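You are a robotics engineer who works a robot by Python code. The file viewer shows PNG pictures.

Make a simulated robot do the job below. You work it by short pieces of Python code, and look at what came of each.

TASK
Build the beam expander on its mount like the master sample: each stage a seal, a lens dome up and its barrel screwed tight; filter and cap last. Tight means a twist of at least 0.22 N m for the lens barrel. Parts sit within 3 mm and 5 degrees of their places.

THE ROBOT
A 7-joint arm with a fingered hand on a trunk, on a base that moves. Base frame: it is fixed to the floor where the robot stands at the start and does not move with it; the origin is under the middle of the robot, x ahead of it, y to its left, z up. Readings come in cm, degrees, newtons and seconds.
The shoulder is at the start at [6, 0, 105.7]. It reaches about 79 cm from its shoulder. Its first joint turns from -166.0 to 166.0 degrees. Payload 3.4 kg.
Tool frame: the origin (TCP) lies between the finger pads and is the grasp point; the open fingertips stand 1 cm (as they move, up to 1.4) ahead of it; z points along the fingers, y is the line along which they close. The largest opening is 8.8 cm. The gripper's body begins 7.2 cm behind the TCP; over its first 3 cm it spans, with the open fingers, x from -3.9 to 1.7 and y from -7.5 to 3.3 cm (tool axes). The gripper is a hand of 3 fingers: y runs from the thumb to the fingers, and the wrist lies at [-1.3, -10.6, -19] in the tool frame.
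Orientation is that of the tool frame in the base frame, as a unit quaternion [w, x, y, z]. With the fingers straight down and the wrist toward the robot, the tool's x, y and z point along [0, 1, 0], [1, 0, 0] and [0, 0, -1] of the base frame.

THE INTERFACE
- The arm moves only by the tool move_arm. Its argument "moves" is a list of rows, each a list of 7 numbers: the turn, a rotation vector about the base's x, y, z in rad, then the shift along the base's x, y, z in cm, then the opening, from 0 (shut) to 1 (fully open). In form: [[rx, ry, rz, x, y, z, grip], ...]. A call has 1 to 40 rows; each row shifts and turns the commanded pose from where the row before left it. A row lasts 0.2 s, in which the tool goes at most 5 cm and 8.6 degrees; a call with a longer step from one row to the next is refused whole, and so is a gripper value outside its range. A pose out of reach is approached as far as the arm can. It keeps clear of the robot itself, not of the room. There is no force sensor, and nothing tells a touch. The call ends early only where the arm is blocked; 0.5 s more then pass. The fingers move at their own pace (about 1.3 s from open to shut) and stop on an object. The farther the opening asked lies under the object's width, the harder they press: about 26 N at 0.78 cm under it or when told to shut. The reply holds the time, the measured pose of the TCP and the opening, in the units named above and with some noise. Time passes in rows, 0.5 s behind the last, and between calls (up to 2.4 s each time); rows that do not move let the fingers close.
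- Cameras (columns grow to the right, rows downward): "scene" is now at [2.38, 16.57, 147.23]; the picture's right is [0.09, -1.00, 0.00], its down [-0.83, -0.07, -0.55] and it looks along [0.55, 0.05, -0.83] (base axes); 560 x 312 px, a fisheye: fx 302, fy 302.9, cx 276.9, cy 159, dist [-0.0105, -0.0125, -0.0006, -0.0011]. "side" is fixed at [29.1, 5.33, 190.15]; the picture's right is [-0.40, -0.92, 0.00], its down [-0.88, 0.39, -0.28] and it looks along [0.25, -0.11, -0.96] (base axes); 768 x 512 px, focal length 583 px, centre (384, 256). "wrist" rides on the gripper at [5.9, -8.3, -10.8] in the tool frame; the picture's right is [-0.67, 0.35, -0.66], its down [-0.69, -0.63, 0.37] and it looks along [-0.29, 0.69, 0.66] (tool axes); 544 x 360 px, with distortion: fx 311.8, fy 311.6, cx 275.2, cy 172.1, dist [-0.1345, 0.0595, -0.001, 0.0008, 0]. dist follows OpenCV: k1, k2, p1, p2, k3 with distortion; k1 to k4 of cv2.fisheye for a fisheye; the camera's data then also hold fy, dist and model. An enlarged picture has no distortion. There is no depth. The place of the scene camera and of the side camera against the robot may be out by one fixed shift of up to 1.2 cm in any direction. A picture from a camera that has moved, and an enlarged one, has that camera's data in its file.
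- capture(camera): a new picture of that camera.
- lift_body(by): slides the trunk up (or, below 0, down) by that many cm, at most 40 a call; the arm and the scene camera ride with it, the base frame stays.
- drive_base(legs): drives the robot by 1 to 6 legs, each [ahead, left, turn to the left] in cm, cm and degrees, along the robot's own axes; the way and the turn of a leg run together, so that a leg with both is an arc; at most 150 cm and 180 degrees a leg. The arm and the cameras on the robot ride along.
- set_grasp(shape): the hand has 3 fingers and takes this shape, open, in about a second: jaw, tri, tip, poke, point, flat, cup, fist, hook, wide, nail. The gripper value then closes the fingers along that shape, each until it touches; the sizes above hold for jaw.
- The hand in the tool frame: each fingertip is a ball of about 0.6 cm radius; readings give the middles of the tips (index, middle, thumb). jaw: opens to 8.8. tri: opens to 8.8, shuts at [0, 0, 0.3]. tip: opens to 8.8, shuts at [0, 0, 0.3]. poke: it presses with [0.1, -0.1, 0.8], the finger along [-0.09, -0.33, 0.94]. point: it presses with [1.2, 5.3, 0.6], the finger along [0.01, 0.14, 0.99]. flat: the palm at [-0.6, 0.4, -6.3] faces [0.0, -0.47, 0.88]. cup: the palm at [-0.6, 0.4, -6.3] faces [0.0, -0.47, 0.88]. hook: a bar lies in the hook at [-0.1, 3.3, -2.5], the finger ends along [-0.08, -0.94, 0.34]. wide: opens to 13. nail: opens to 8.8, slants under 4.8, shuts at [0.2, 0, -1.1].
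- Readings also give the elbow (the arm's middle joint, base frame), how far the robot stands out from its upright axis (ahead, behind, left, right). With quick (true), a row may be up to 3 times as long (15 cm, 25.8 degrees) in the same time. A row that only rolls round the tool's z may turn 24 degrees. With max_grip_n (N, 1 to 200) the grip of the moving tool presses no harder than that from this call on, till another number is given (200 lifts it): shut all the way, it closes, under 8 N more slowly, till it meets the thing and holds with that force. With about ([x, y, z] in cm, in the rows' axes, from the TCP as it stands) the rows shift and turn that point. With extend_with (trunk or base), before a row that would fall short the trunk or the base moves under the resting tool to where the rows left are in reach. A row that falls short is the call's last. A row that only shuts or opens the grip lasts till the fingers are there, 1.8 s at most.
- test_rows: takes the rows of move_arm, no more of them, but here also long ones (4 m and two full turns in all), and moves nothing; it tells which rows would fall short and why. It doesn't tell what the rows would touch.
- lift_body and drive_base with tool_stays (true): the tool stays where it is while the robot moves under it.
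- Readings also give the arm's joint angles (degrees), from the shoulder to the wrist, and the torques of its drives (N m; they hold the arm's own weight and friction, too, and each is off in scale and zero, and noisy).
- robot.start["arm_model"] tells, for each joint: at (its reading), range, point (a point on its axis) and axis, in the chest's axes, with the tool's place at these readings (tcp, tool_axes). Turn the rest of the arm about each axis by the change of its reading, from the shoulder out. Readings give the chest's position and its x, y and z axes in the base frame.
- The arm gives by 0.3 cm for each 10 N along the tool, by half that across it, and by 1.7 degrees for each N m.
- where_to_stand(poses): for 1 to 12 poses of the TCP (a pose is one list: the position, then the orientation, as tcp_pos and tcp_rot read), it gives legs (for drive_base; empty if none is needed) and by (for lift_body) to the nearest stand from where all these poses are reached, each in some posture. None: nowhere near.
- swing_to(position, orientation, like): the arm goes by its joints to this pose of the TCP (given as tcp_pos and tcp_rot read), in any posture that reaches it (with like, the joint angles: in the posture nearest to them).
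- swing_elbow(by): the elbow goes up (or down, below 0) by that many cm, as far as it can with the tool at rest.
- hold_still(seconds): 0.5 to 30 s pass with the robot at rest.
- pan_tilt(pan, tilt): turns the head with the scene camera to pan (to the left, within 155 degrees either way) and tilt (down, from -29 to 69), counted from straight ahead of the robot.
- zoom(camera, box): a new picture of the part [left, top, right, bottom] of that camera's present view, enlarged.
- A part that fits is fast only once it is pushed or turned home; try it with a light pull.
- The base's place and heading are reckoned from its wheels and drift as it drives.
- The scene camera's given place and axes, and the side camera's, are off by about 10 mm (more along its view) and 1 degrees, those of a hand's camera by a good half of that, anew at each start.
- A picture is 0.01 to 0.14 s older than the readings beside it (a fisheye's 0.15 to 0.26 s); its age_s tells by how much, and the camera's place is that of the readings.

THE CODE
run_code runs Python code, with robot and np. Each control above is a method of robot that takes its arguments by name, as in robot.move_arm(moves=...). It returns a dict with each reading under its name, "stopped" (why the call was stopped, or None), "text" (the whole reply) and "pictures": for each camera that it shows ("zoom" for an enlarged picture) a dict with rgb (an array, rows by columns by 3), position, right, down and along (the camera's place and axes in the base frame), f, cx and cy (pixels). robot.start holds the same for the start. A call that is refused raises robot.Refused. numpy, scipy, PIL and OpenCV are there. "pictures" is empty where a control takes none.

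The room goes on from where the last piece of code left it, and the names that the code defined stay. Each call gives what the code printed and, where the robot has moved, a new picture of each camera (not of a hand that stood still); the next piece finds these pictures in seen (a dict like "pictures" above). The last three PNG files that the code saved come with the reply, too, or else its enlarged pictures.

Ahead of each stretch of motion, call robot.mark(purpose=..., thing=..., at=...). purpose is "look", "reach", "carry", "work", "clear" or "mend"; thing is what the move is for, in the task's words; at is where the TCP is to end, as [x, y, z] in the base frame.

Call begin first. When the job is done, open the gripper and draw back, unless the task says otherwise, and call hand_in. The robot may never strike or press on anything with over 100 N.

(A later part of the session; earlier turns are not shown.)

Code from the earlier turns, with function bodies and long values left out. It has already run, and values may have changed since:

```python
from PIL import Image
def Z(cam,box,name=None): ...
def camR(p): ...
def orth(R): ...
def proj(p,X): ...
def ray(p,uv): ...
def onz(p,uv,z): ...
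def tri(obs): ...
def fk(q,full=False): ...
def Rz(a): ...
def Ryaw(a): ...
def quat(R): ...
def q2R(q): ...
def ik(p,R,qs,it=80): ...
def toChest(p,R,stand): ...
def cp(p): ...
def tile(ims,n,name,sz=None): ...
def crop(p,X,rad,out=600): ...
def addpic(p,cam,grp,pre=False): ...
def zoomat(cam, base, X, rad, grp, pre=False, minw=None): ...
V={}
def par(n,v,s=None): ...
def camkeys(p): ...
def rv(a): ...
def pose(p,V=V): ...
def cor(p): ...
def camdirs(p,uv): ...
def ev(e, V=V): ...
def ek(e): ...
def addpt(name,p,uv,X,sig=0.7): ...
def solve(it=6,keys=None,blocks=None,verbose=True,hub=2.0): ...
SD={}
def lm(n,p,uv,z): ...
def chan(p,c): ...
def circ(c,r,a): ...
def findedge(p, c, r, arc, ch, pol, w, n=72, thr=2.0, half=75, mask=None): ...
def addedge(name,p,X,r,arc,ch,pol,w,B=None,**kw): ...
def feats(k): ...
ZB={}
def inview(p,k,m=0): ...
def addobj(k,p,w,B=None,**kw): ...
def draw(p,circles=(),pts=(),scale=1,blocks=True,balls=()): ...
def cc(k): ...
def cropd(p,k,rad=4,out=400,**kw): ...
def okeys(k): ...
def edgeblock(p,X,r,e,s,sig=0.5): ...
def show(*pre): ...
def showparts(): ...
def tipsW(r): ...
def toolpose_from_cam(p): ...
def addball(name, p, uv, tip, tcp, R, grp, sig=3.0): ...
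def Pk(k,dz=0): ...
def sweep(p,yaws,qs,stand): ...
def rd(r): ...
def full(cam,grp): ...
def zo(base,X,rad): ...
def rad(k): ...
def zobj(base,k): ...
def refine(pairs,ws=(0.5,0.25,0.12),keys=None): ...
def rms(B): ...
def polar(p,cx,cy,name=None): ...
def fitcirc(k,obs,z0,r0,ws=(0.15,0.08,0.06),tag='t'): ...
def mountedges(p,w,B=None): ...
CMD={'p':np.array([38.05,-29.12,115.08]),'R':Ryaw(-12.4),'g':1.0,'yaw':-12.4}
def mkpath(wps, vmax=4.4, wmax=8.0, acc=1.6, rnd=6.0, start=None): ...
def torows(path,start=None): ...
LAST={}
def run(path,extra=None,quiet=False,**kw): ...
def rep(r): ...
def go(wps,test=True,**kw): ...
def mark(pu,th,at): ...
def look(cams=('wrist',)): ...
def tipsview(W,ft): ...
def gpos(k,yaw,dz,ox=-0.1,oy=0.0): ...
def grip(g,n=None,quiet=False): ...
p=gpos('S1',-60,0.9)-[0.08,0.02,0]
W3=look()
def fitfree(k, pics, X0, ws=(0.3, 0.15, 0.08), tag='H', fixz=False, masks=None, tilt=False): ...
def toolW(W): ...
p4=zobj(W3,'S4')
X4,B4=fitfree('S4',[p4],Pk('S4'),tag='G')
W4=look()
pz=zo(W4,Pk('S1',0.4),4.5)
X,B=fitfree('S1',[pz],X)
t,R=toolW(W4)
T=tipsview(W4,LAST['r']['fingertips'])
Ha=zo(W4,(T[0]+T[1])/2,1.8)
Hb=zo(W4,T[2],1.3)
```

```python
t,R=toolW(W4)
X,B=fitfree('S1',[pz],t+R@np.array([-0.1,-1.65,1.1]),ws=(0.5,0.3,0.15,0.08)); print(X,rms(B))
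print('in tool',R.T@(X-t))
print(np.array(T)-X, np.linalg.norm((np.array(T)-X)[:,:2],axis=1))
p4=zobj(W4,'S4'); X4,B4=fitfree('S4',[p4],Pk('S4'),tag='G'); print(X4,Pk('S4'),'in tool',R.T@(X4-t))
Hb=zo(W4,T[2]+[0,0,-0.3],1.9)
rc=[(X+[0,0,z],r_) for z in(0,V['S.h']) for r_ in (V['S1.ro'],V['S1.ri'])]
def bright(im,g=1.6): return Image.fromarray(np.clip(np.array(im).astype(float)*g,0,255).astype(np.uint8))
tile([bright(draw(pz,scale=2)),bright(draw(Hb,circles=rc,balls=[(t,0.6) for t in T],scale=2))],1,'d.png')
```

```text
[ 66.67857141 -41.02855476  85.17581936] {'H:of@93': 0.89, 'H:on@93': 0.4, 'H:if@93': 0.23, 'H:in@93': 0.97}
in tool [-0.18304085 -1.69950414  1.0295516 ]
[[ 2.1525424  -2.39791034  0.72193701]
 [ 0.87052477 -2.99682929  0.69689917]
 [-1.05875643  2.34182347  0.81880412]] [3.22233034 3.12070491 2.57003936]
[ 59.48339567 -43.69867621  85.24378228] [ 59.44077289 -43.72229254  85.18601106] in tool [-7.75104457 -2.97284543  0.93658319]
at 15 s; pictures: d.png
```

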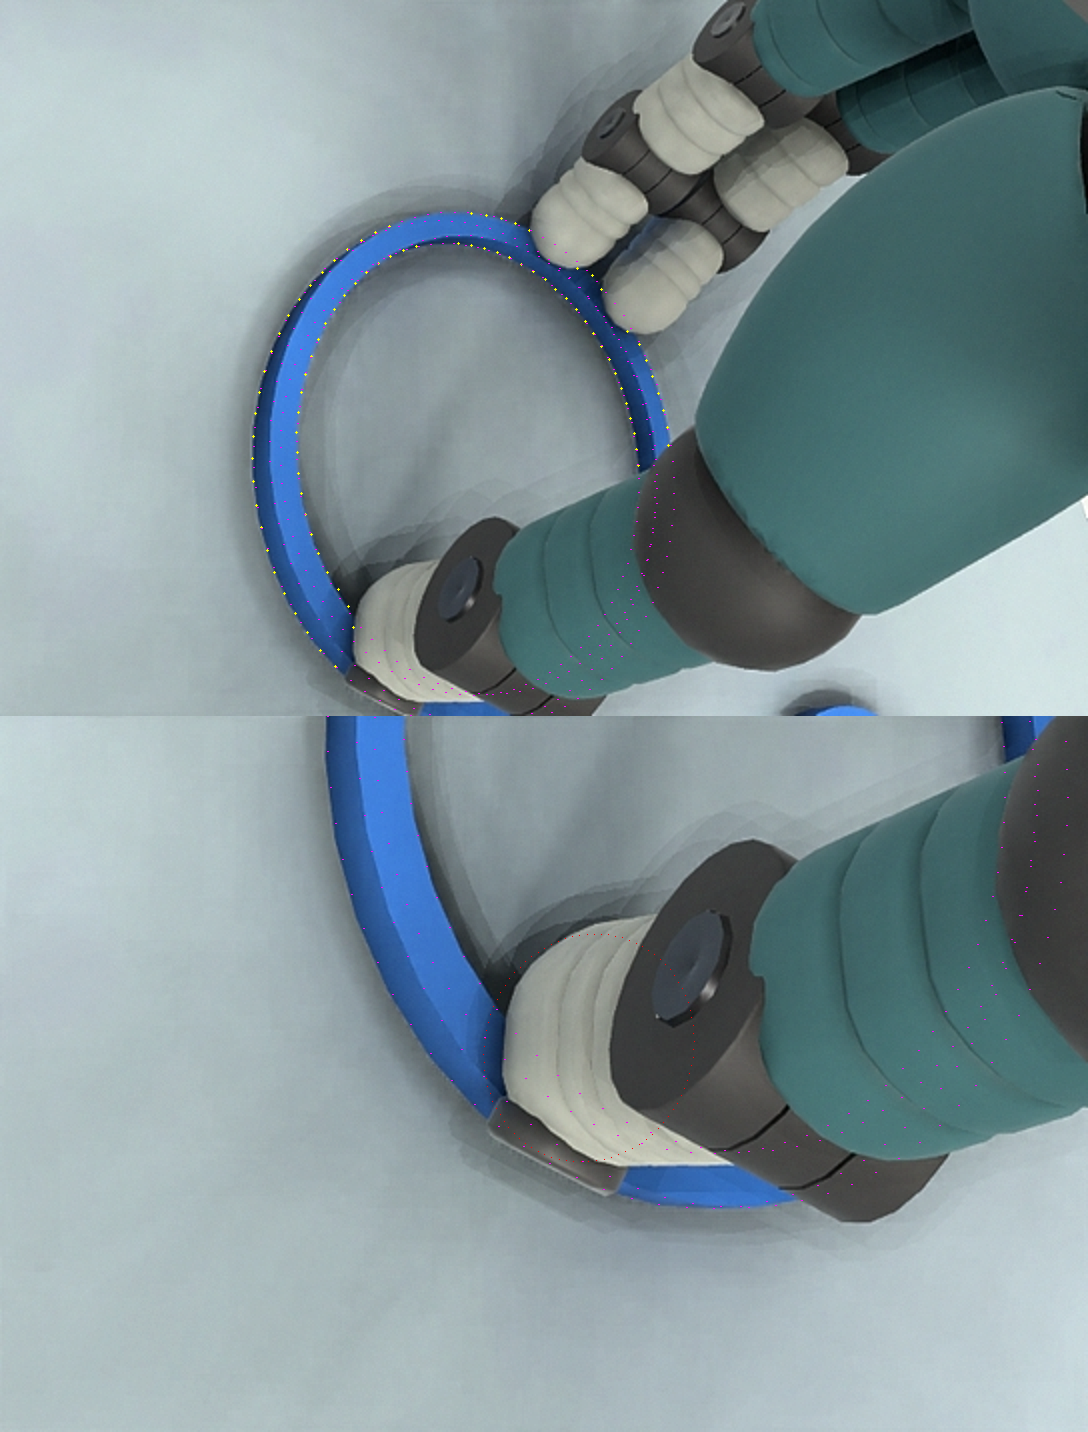

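```python
R=Ryaw(-60); tgt=CMD['p']+[0.08,-0.04,0]+R@np.array([-0.08,-1.70,0]); tgt[2]=85.8
mark('mend','first seal',tgt)
r=go([(CMD['p']+[0,0,1.4],-60,0.72),(tgt+[0,0,1.4],-60,0.82)],vmax=1.2,acc=0.8,rnd=0.6)
W5=look(); pz=zo(W5,X+[0,0,0.4],4.5)
X,B=fitfree('S1',[pz],X,ws=(0.5,0.3,0.15,0.08)); print(X,rms(B))
t,R=toolW(W5); print('in tool',R.T@(X-t))
tile([bright(draw(pz,scale=2))],1,'d.png')
```

```text
t=16.0 cmd=[ 66.71 -40.97  87.2 ] yaw=-60.0 d=[ 0.17 -0.11 -0.14] drot=[-0.05 -0.25 -0.09]
   w 7.2 tips [[0.48, 4.14, 0.37], [-0.91, 4.12, 0.27], [0.01, -4.22, 0.28]] q [5.9, 51.1, -45.1, 66.3, 35.3, 38.3, -0.6] tau [0.31, -11.62, -3.48, -4.57, 0.03, -0.41, 0.1] elbow [43.32, -6.55, 111.19] chest 96.6
cam-implied tool - cmd [ 0.134 -0.125 -0.03 ] [ 0.03 -0.29 -0.09]
[ 66.9282996  -41.36856648  85.09745531] {'H:of@99': 0.73, 'H:on@99': 0.39, 'H:if@99': 0.28, 'H:in@99': 0.49}
in tool [-0.07253411  0.28019929  2.07241065]
at 16 s; pictures: scene, wrist, side, d.png
```

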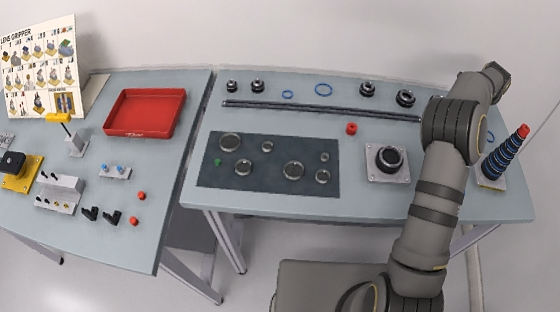

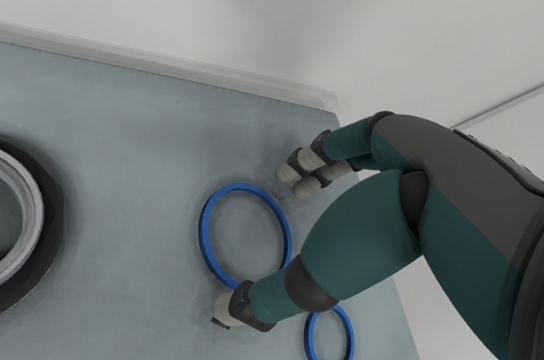

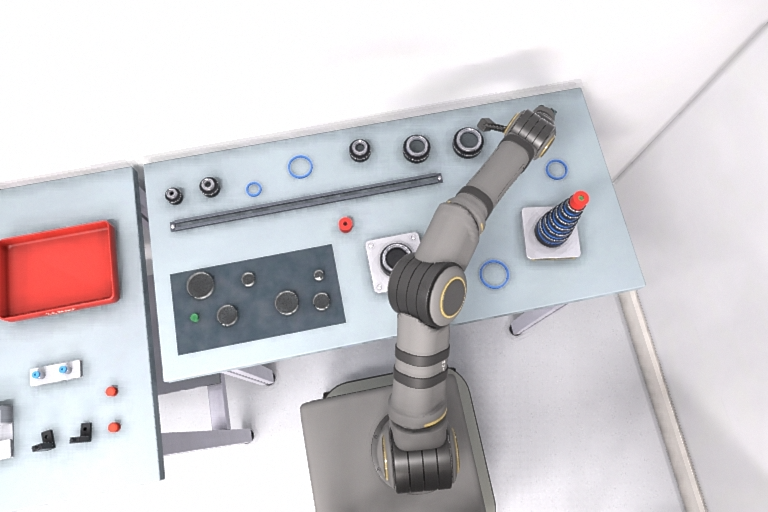

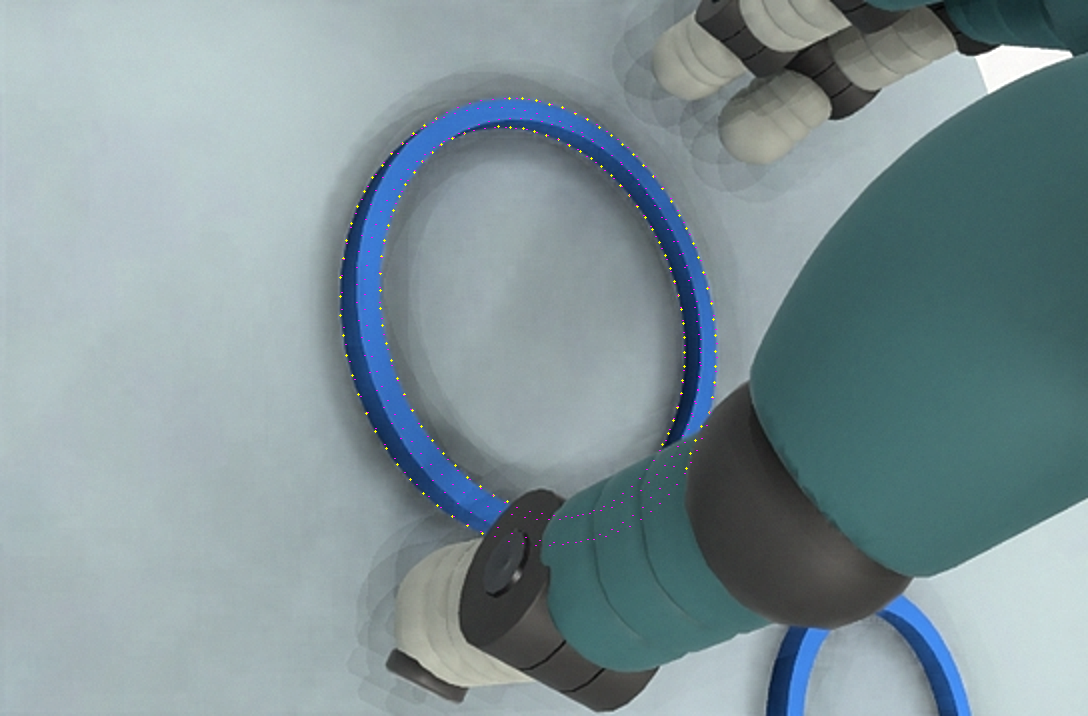

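```python
tgt=CMD['p']+Ryaw(-60)@np.array([0.03,0.28,1.31])
mark('reach','first seal',tgt)
r=go([(tgt,-60,0.82)],vmax=0.7,acc=0.5)
r=grip(0,5)
W6=look(); pz=zo(W6,X+[0,0,0.4],4.5)
X,B=fitfree('S1',[pz],X,ws=(0.5,0.3,0.15,0.08)); print(X,rms(B))
t,R=toolW(W6); print('in tool',R.T@(X-t))
T=tipsview(W6,LAST['r']['fingertips']); print(np.array(T)-X, np.linalg.norm((np.array(T)-X)[:,:2],axis=1))
tile([bright(draw(pz,scale=2))],1,'d.png')
```

```text
t=17.0 cmd=[ 66.87 -41.19  85.89] yaw=-60.0 d=[ 0.29 -0.02  0.14] drot=[-0.05 -0.25 -0.09]
   w 7.19 tips [[0.48, 4.14, 0.37], [-0.91, 4.12, 0.27], [0.01, -4.22, 0.28]] q [6.5, 52.5, -44.3, 66.0, 35.6, 37.1, -0.6] tau [0.64, -10.71, -2.8, -3.82, 0.14, -0.32, 0.04] elbow [43.64, -7.15, 110.46] chest 96.61
t=18.0 cmd=[ 66.87 -41.19  85.89] yaw=-60.0 d=[ 0.31 -0.06  0.15] drot=[-0.16 -0.28 -0.09]
   w 5.58 tips [[0.53, 3.28, 0.41], [-0.88, 3.38, 0.34], [0.03, -3.43, 0.3]] q [6.5, 52.5, -44.3, 65.9, 35.7, 37.0, -0.6] tau [0.15, -9.83, -2.61, -3.26, 0.03, 0.15, 0.03] elbow [43.64, -7.15, 110.46] chest 96.6
cam-implied tool - cmd [ 0.277 -0.085  0.154] [-0.17 -0.36 -0.04]
[ 67.04419065 -41.37942306  85.12935013] {'H:of@101': 1.14, 'H:on@101': 0.38, 'H:if@101': 0.21, 'H:in@101': 0.51}
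in tool [-0.14590814  0.02890897  0.91410547]
[[ 2.20574703 -2.47777604  0.52523609]
 [ 1.03361519 -3.26827511  0.59018343]
 [-1.57852913  3.08644576  0.59516288]] [3.31733237 3.42782475 3.46668453]
at 18 s; pictures: scene, wrist, side, d.png
```

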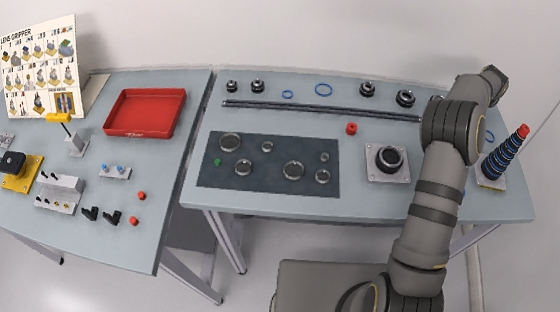

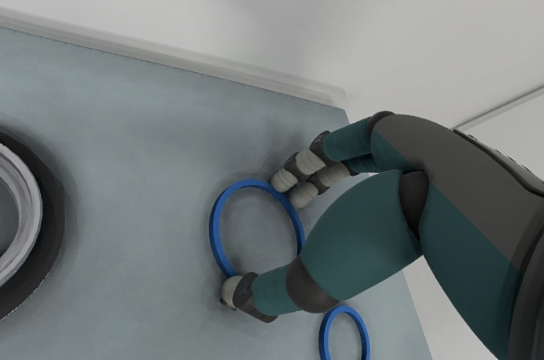

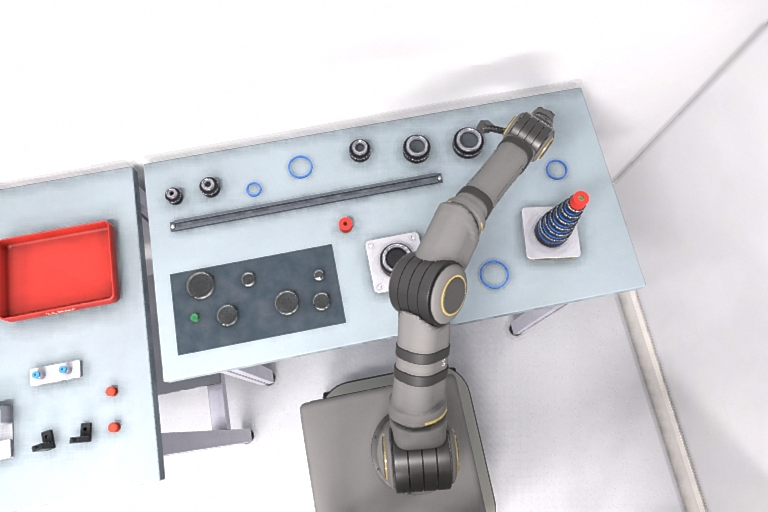

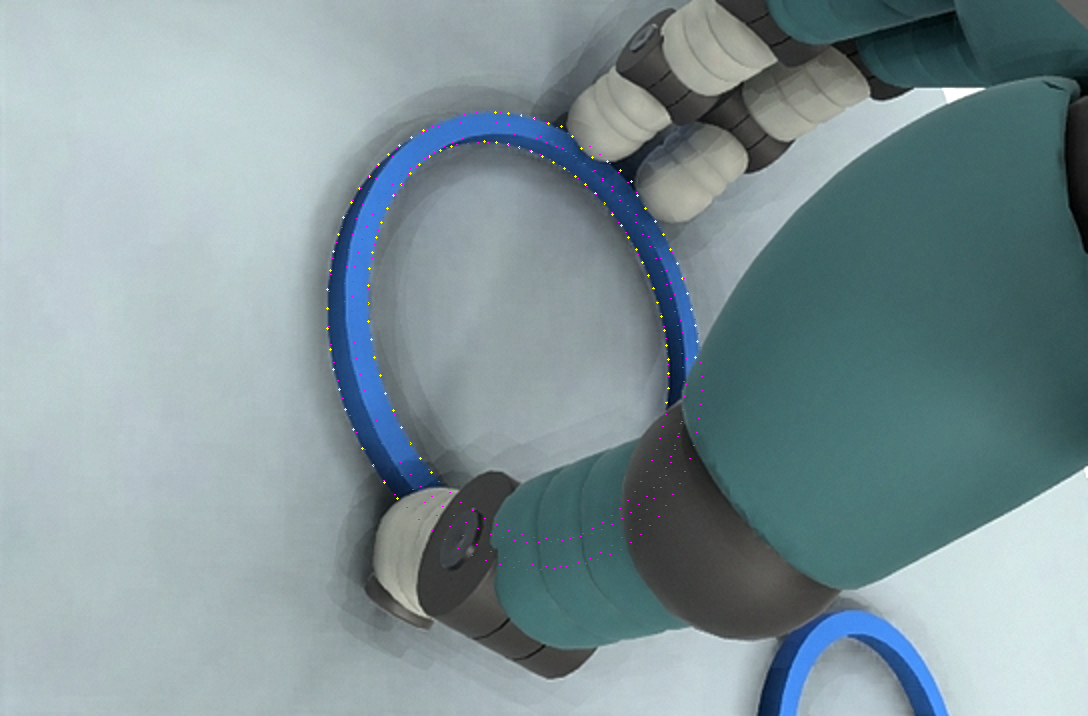

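```python
M=np.array([V['mount.x'],V['mount.y'],V['zt']])
mark('carry','first seal',M+[0,0,3.95])
r=go([(CMD['p']+[0,0,2.5],-60,0)],vmax=0.8,acc=0.4)
def held(W,k,x0=(-0.1,0,0.95),ws=(0.4,0.2,0.1,0.06),extra=1.4):
    t,R=toolW(W); X0=t+R@np.array(x0); pz=zo(W,X0+[0,0,0.4],rad(k)+extra)
    X,B=fitfree(k,[pz],X0,ws=ws); print('held',k,'in tool',(R.T@(X-t)).round(3),'world',X.round(3),rms(B)); return X,R.T@(X-t),pz
W7=look(); X,xt,pz=held(W7,'S1')
tile([bright(draw(pz,scale=2))],1,'d.png')
```

```text
t=19.8 cmd=[ 66.87 -41.19  88.39] yaw=-60.0 d=[ 0.01 -0.04  0.03] drot=[ 0.06 -0.22 -0.09]
   w 2.14 tips [[0.49, 1.49, 0.32], [-0.87, 1.59, 0.27], [0.13, -1.73, 0.36]] q [6.6, 51.0, -45.3, 64.0, 34.4, 40.5, 0.3] tau [0.14, -11.97, -3.41, -4.32, 0.11, -0.54, 0.02] elbow [43.54, -6.64, 111.31] chest 96.6
cam-implied tool - cmd [ 0.101 -0.105 -0.021] [ 0.09 -0.3  -0.13]
held S1 in tool [-0.109  0.124  3.309] world [ 66.959 -41.455  85.06 ] {'H:of@103': 0.56, 'H:on@103': 0.4, 'H:if@103': 0.33, 'H:in@103': 0.6}
at 20 s; pictures: scene, wrist, side, d.png
```

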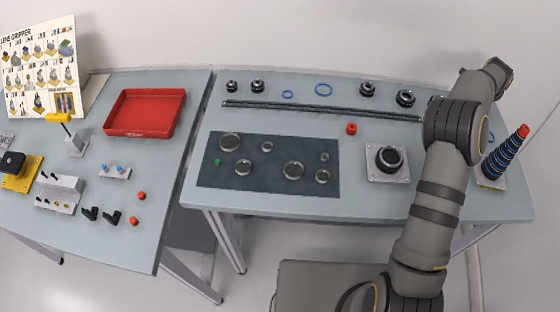

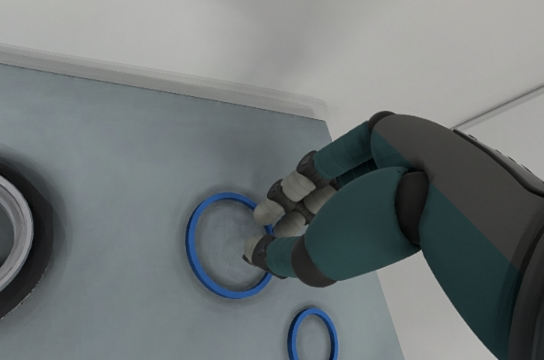

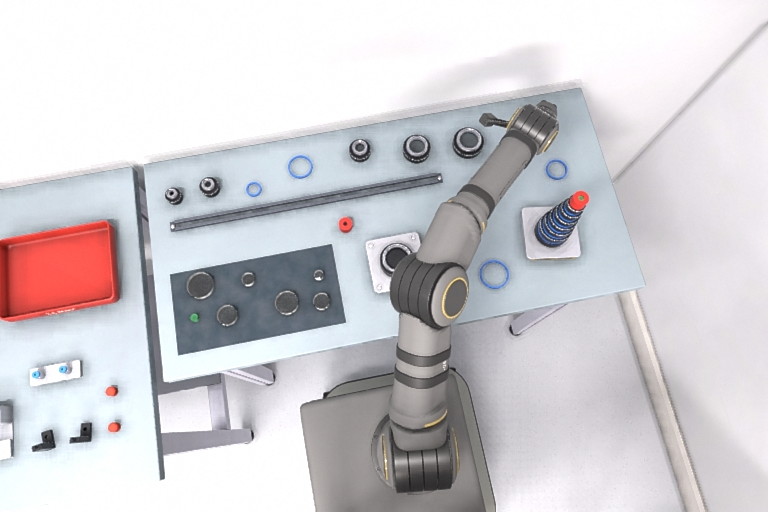

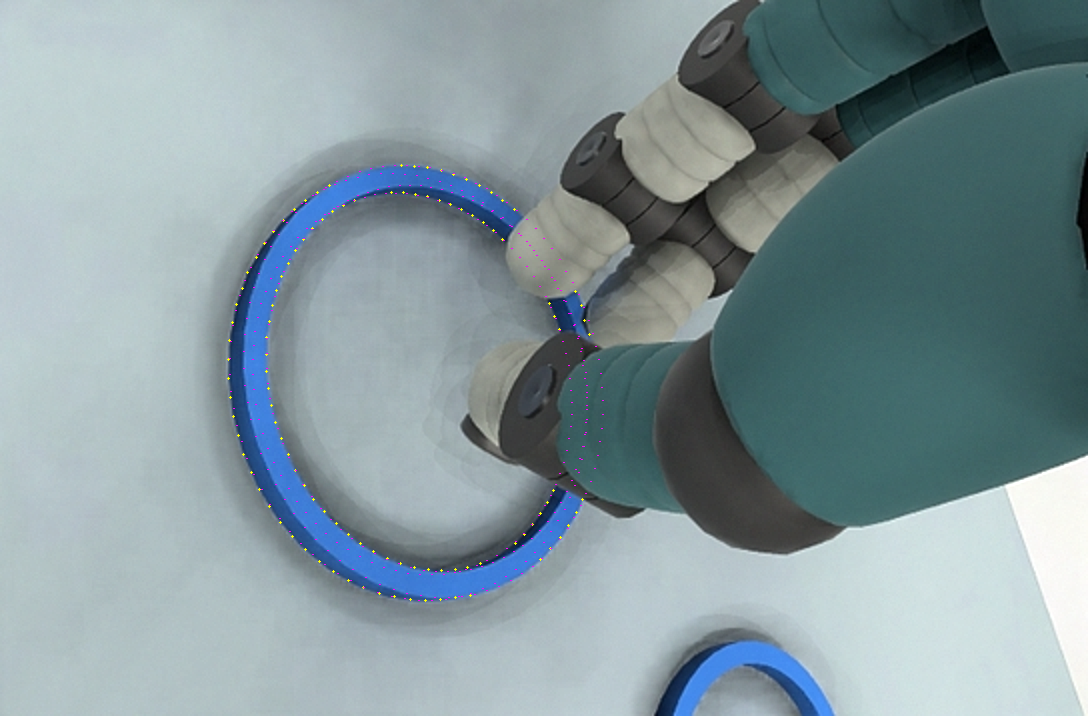

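```python
mark('mend','first seal',X+[0,0,0.6])
XS=X.copy()
r=robot.set_grasp(shape='nail'); LAST['r']=r; print(r['text'])
CMD['g']=1.0
r=go([(CMD['p']+Ryaw(-60)@np.array([-0.25,0.12,1.3]),-60,0.77)],vmax=0.7,acc=0.5)
W8=look(); X,xt,pz=held(W8,'S1',x0=(0.15,0,2.0))
T=tipsview(W8,LAST['r']['fingertips'])
Ha=zo(W8,T[0],1.8); Hb=zo(W8,T[2],1.6)
tile([bright(draw(p,balls=[(t,0.6) for t in T],scale=2)) for p in (pz,Ha,Hb)],2,'d.png')
```

```text
time: 21.2
tcp_pos: [66.88, -41.23, 88.41]
tcp_rot: [0.0, 0.966, 0.258, 0.002]
gripper_width: 7.94
shape: nail
fingertips: [[0.1, 4.49, 0.34], [-0.76, -0.47, -3.72], [0.04, -4.7, 0.17]]
joint angles: [6.6, 51.0, -45.3, 64.0, 34.4, 40.5, 0.3]
joint torques: [0.05, -12.21, -3.66, -4.18, 0.07, -0.47, 0.06]
elbow: [43.54, -6.64, 111.31]
trunk travel left (down, up): [-44.0, 15.0]
robot x, y, heading: [17.98, 3.91, -12.4]
stands out: [61.8, 27.9, 26.9, 37.5]
chest position: [17.61, 3.83, 96.6]
chest axes: [[0.9766, -0.2152, 0.0], [0.2152, 0.9766, -0.0001], [0.0001, 0.0001, 1.0]]
head pan, tilt: [5.0, 56.6]
t=23.0 cmd=[ 66.72 -41.42  87.09] yaw=-60.0 d=[ 0.05 -0.04 -0.02] drot=[ 0.06 -0.22 -0.09]
   w 6.89 tips [[0.03, 3.66, 0.19], [-0.64, -0.38, -3.95], [0.03, -3.85, 0.2]] q [7.0, 51.7, -44.4, 65.0, 34.9, 38.6, -0.4] tau [0.2, -11.85, -3.36, -4.11, 0.11, -0.57, 0.03] elbow [43.41, -6.8, 110.77] chest 96.6
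cam-implied tool - cmd [ 0.203 -0.103 -0.077] [-0.04 -0.25 -0.04]
held S1 in tool [ 0.135 -0.006  1.997] world [ 67.042 -41.454  85.017] {'H:of@105': 0.24, 'H:on@105': 0.43, 'H:if@105': 0.32, 'H:in@105': 0.57}
at 23 s; pictures: scene, wrist, side
```

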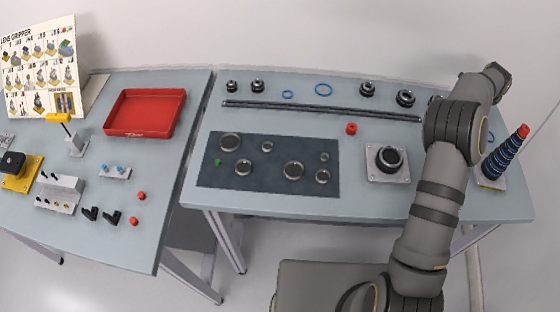

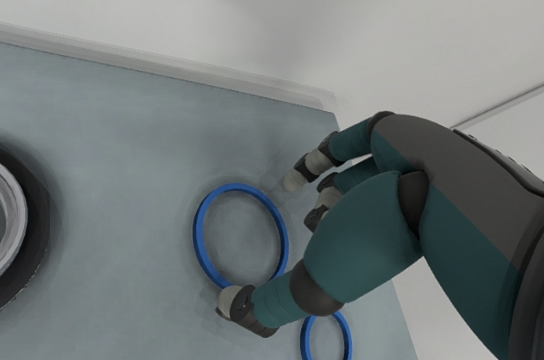

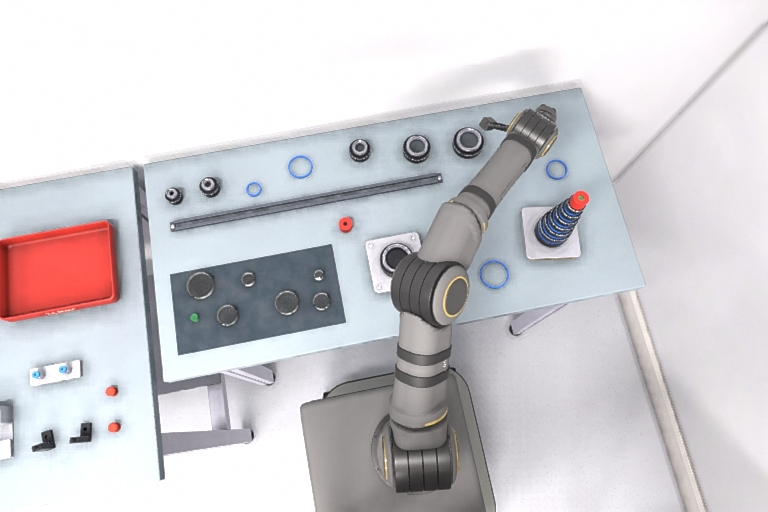

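View /workdir/runs/start0/d.png

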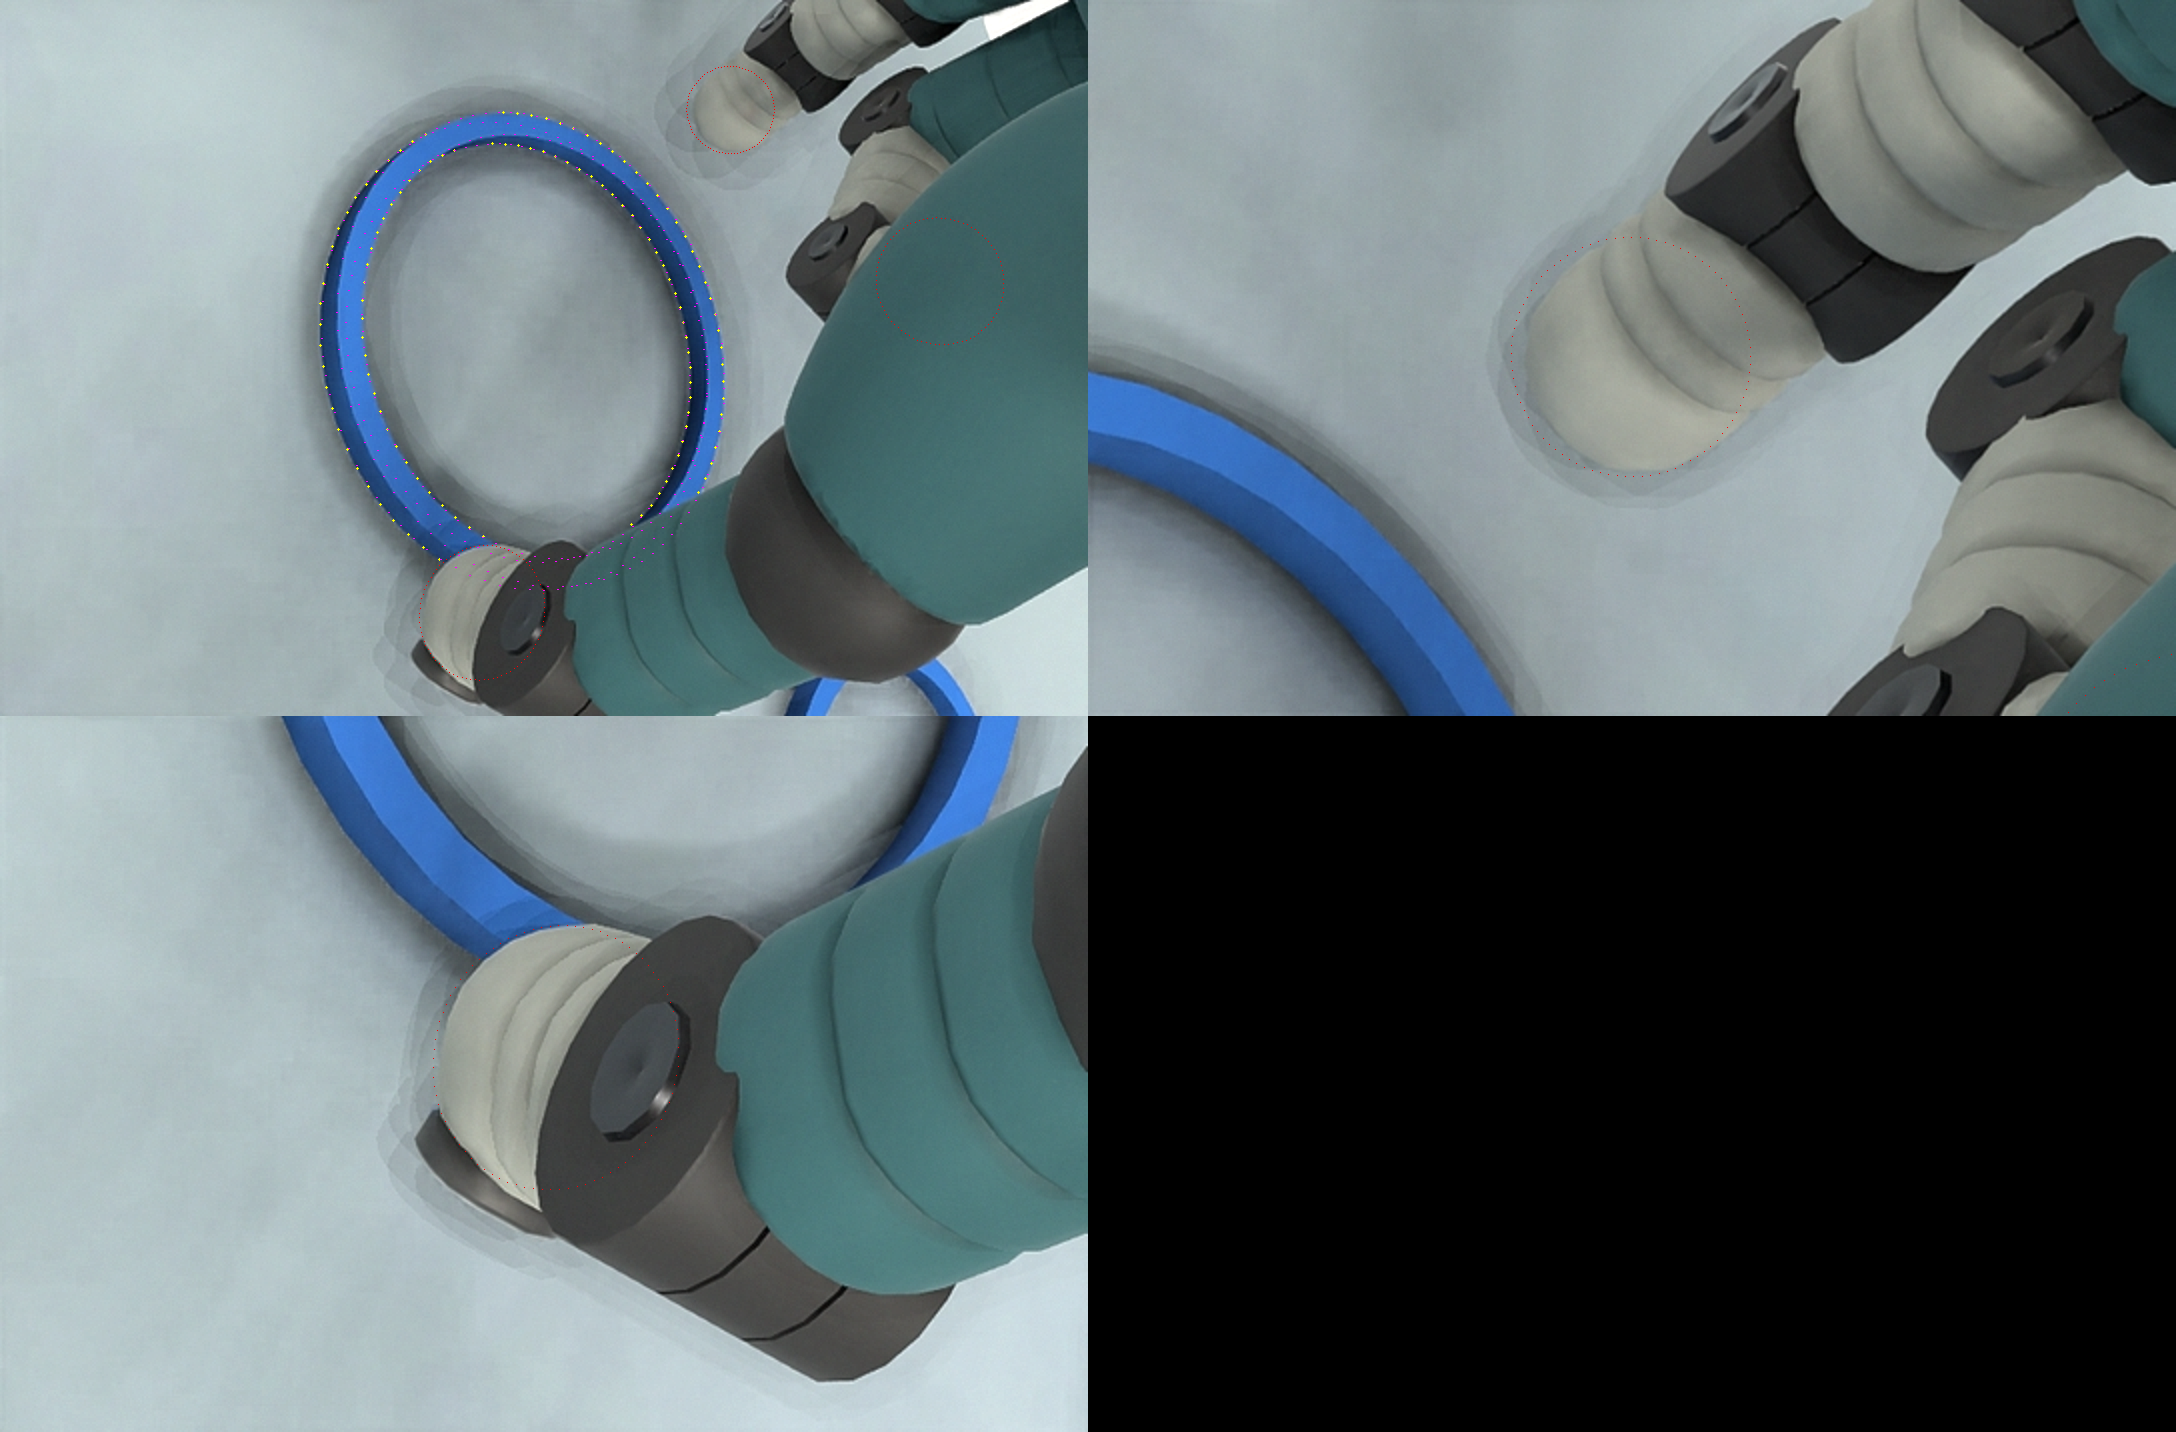

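```python
tgt=CMD['p']+Ryaw(-60)@np.array([0.08,0.09,1.37])
mark('reach','first seal',tgt)
r=go([(tgt,-60,0.77)],vmax=0.7,acc=0.5)
r=grip(0,5)
W9=look(); X,xt,pz=held(W9,'S1',x0=(0.05,-0.1,0.8))
T=tipsview(W9,LAST['r']['fingertips']); print(np.array(T)-X, np.linalg.norm((np.array(T)-X)[:,:2],axis=1))
Ha=zo(W9,T[0],1.8); Hb=zo(W9,T[2],1.6)
tile([bright(draw(p,balls=[(t,0.6) for t in T],scale=2)) for p in (pz,Ha,Hb)],2,'d.png',(816,537))
```

```text
t=24.1 cmd=[ 66.83 -41.46  85.72] yaw=-60.0 d=[ 0.11 -0.05 -0.02] drot=[ 0.06 -0.22 -0.09]
   w 6.83 tips [[-0.06, 3.95, 0.07], [-0.64, -0.38, -3.95], [-0.07, -4.04, 0.01]] q [7.4, 52.8, -43.5, 65.3, 35.3, 37.1, -0.6] tau [-0.11, -11.29, -3.09, -3.66, 0.04, -0.38, 0.06] elbow [43.59, -7.39, 110.49] chest 96.61
t=27.3 cmd=[ 66.83 -41.46  85.72] yaw=-60.0 d=[ 0.12 -0.12 -0.11] drot=[ 0.06 -0.22 -0.09]
   w 0.01 tips [[0.33, 0.44, -0.94], [-0.64, -0.38, -3.95], [0.13, -0.6, -1.06]] q [7.4, 52.8, -43.5, 65.5, 35.4, 37.0, -0.6] tau [-0.15, -12.3, -3.47, -4.35, 0.05, -0.49, 0.03] elbow [43.59, -7.39, 110.49] chest 96.6
cam-implied tool - cmd [ 0.163  0.007 -0.028] [ 0.07 -0.32 -0.04]
held S1 in tool [ 0.078 -0.096  0.652] world [ 67.018 -41.331  85.041] {'H:of@109': 0.54, 'H:on@109': 0.54, 'H:if@109': 0.23, 'H:in@109': 0.8}
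[[ 0.47696084 -0.34036089  1.59396238]
 [-0.78980897 -0.11815781  4.59718066]
 [-0.21635716  0.4606339   1.71108413]] [0.58594981 0.79859844 0.50891454]
at 27 s; pictures: scene, wrist, side, d.png
```

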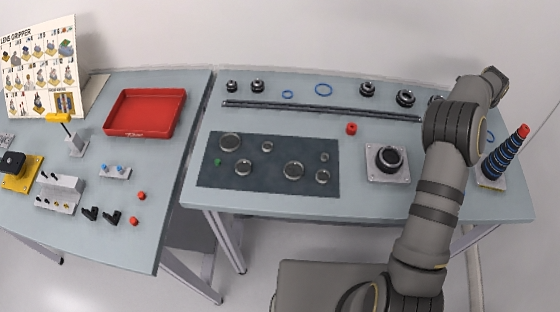

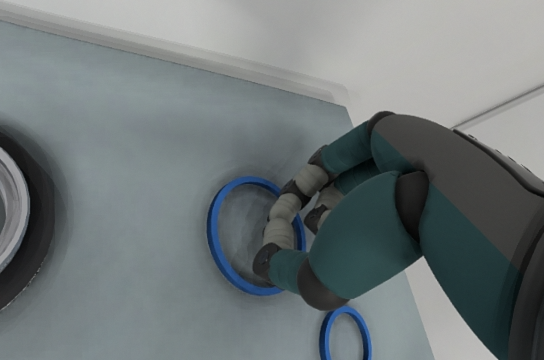

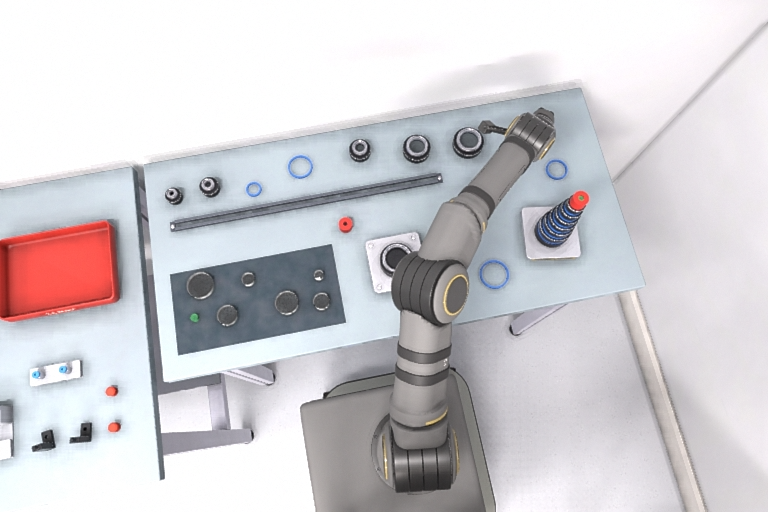

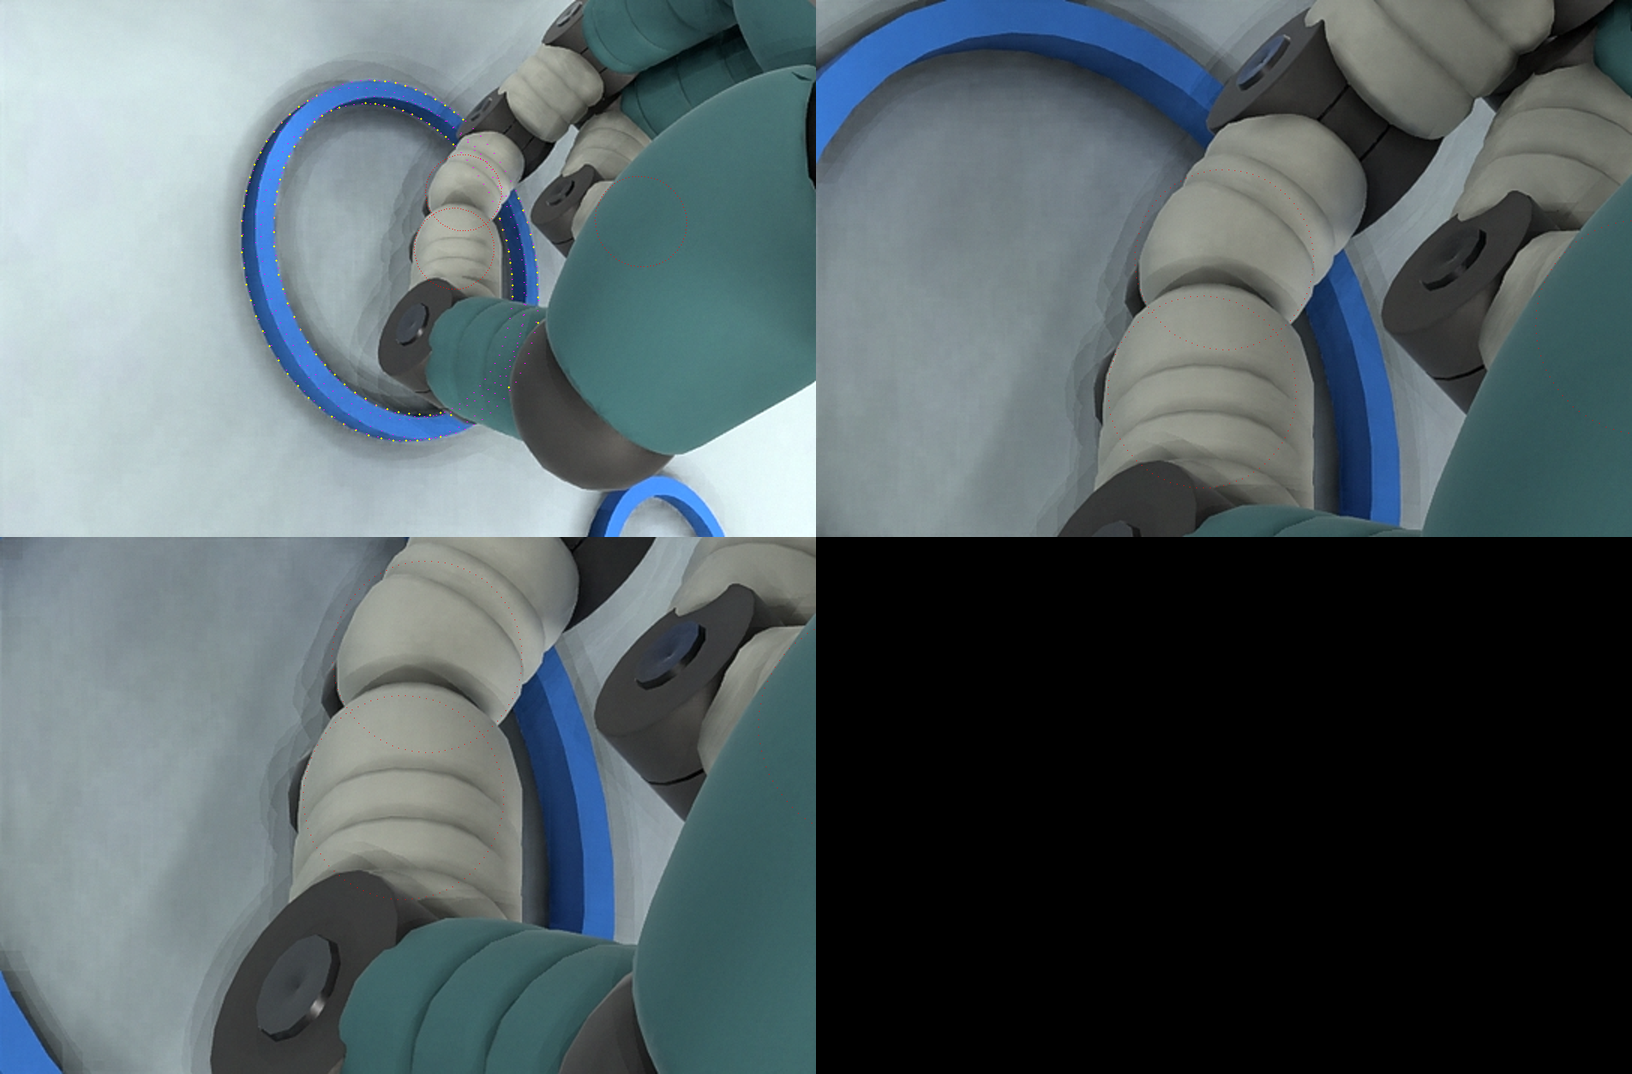

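```python
mark('mend','first seal',CMD['p'])
XS=X.copy()
def mv(dp,g,n=2,**kw):
    p0=CMD['p'].copy(); return run([np.r_[p0+np.array(dp)*(i+1)/n,CMD['yaw'],g] for i in range(n)],**kw)
NP=[]
def nailpic():
    W=look(); T=tipsview(W,LAST['r']['fingertips']); Ha=zo(W,T[0]+[0,0,0.5],2.0); Hb=zo(W,T[2]+[0,0,0.5],2.0); NP.append((W,Ha,Hb,T,LAST['r']['fingertips']))
r=mv([0,0,0.6],0.55,n=5); nailpic()
r=grip(0.61); nailpic()
r=grip(0.67); nailpic()
tile([bright(draw(p,balls=[(t,0.58) for t in T],scale=2)) for W,Ha,Hb,T,ft in NP for p in (Ha,Hb)],2,'d.png',(816,537))
```

```text
t=28.7 cmd=[ 66.83 -41.46  86.32] yaw=-60.0 d=[ 0.07 -0.05 -0.13] drot=[-0.05 -0.25 -0.09]
   w 4.94 tips [[-0.04, 2.99, -0.99], [-0.64, -0.38, -3.95], [0.0, -3.03, -1.14]] q [7.3, 52.4, -43.8, 65.1, 35.1, 37.6, -0.4] tau [0.15, -12.64, -3.48, -4.47, 0.06, -0.43, 0.03] elbow [43.59, -7.26, 110.52] chest 96.6
cam-implied tool - cmd [ 0.216 -0.049 -0.031] [ 0.04 -0.21 -0.08]
t=29.2 cmd=[ 66.83 -41.46  86.32] yaw=-60.0 d=[ 0.07 -0.04 -0.13] drot=[ 0.06 -0.22 -0.09]
   w 5.19 tips [[0.02, 3.33, -0.7], [-0.64, -0.38, -3.95], [0.02, -3.27, -0.9]] q [7.3, 52.4, -43.8, 65.1, 35.1, 37.6, -0.4] tau [0.1, -12.24, -3.35, -4.28, 0.07, -0.5, 0.04] elbow [43.59, -7.26, 110.52] chest 96.6
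cam-implied tool - cmd [ 0.227 -0.047 -0.033] [ 0.05 -0.22 -0.07]
t=29.8 cmd=[ 66.83 -41.46  86.32] yaw=-60.0 d=[ 0.07 -0.04 -0.14] drot=[ 0.06 -0.22 -0.09]
   w 5.83 tips [[-0.05, 3.5, -0.35], [-0.64, -0.38, -3.95], [-0.05, -3.69, -0.51]] q [7.3, 52.4, -43.8, 65.1, 35.1, 37.6, -0.4] tau [0.12, -12.3, -3.56, -4.23, 0.07, -0.48, 0.04] elbow [43.59, -7.26, 110.52] chest 96.6
cam-implied tool - cmd [ 0.215 -0.046 -0.034] [ 0.06 -0.21 -0.08]
at 30 s; pictures: scene, wrist, side, d.png
```

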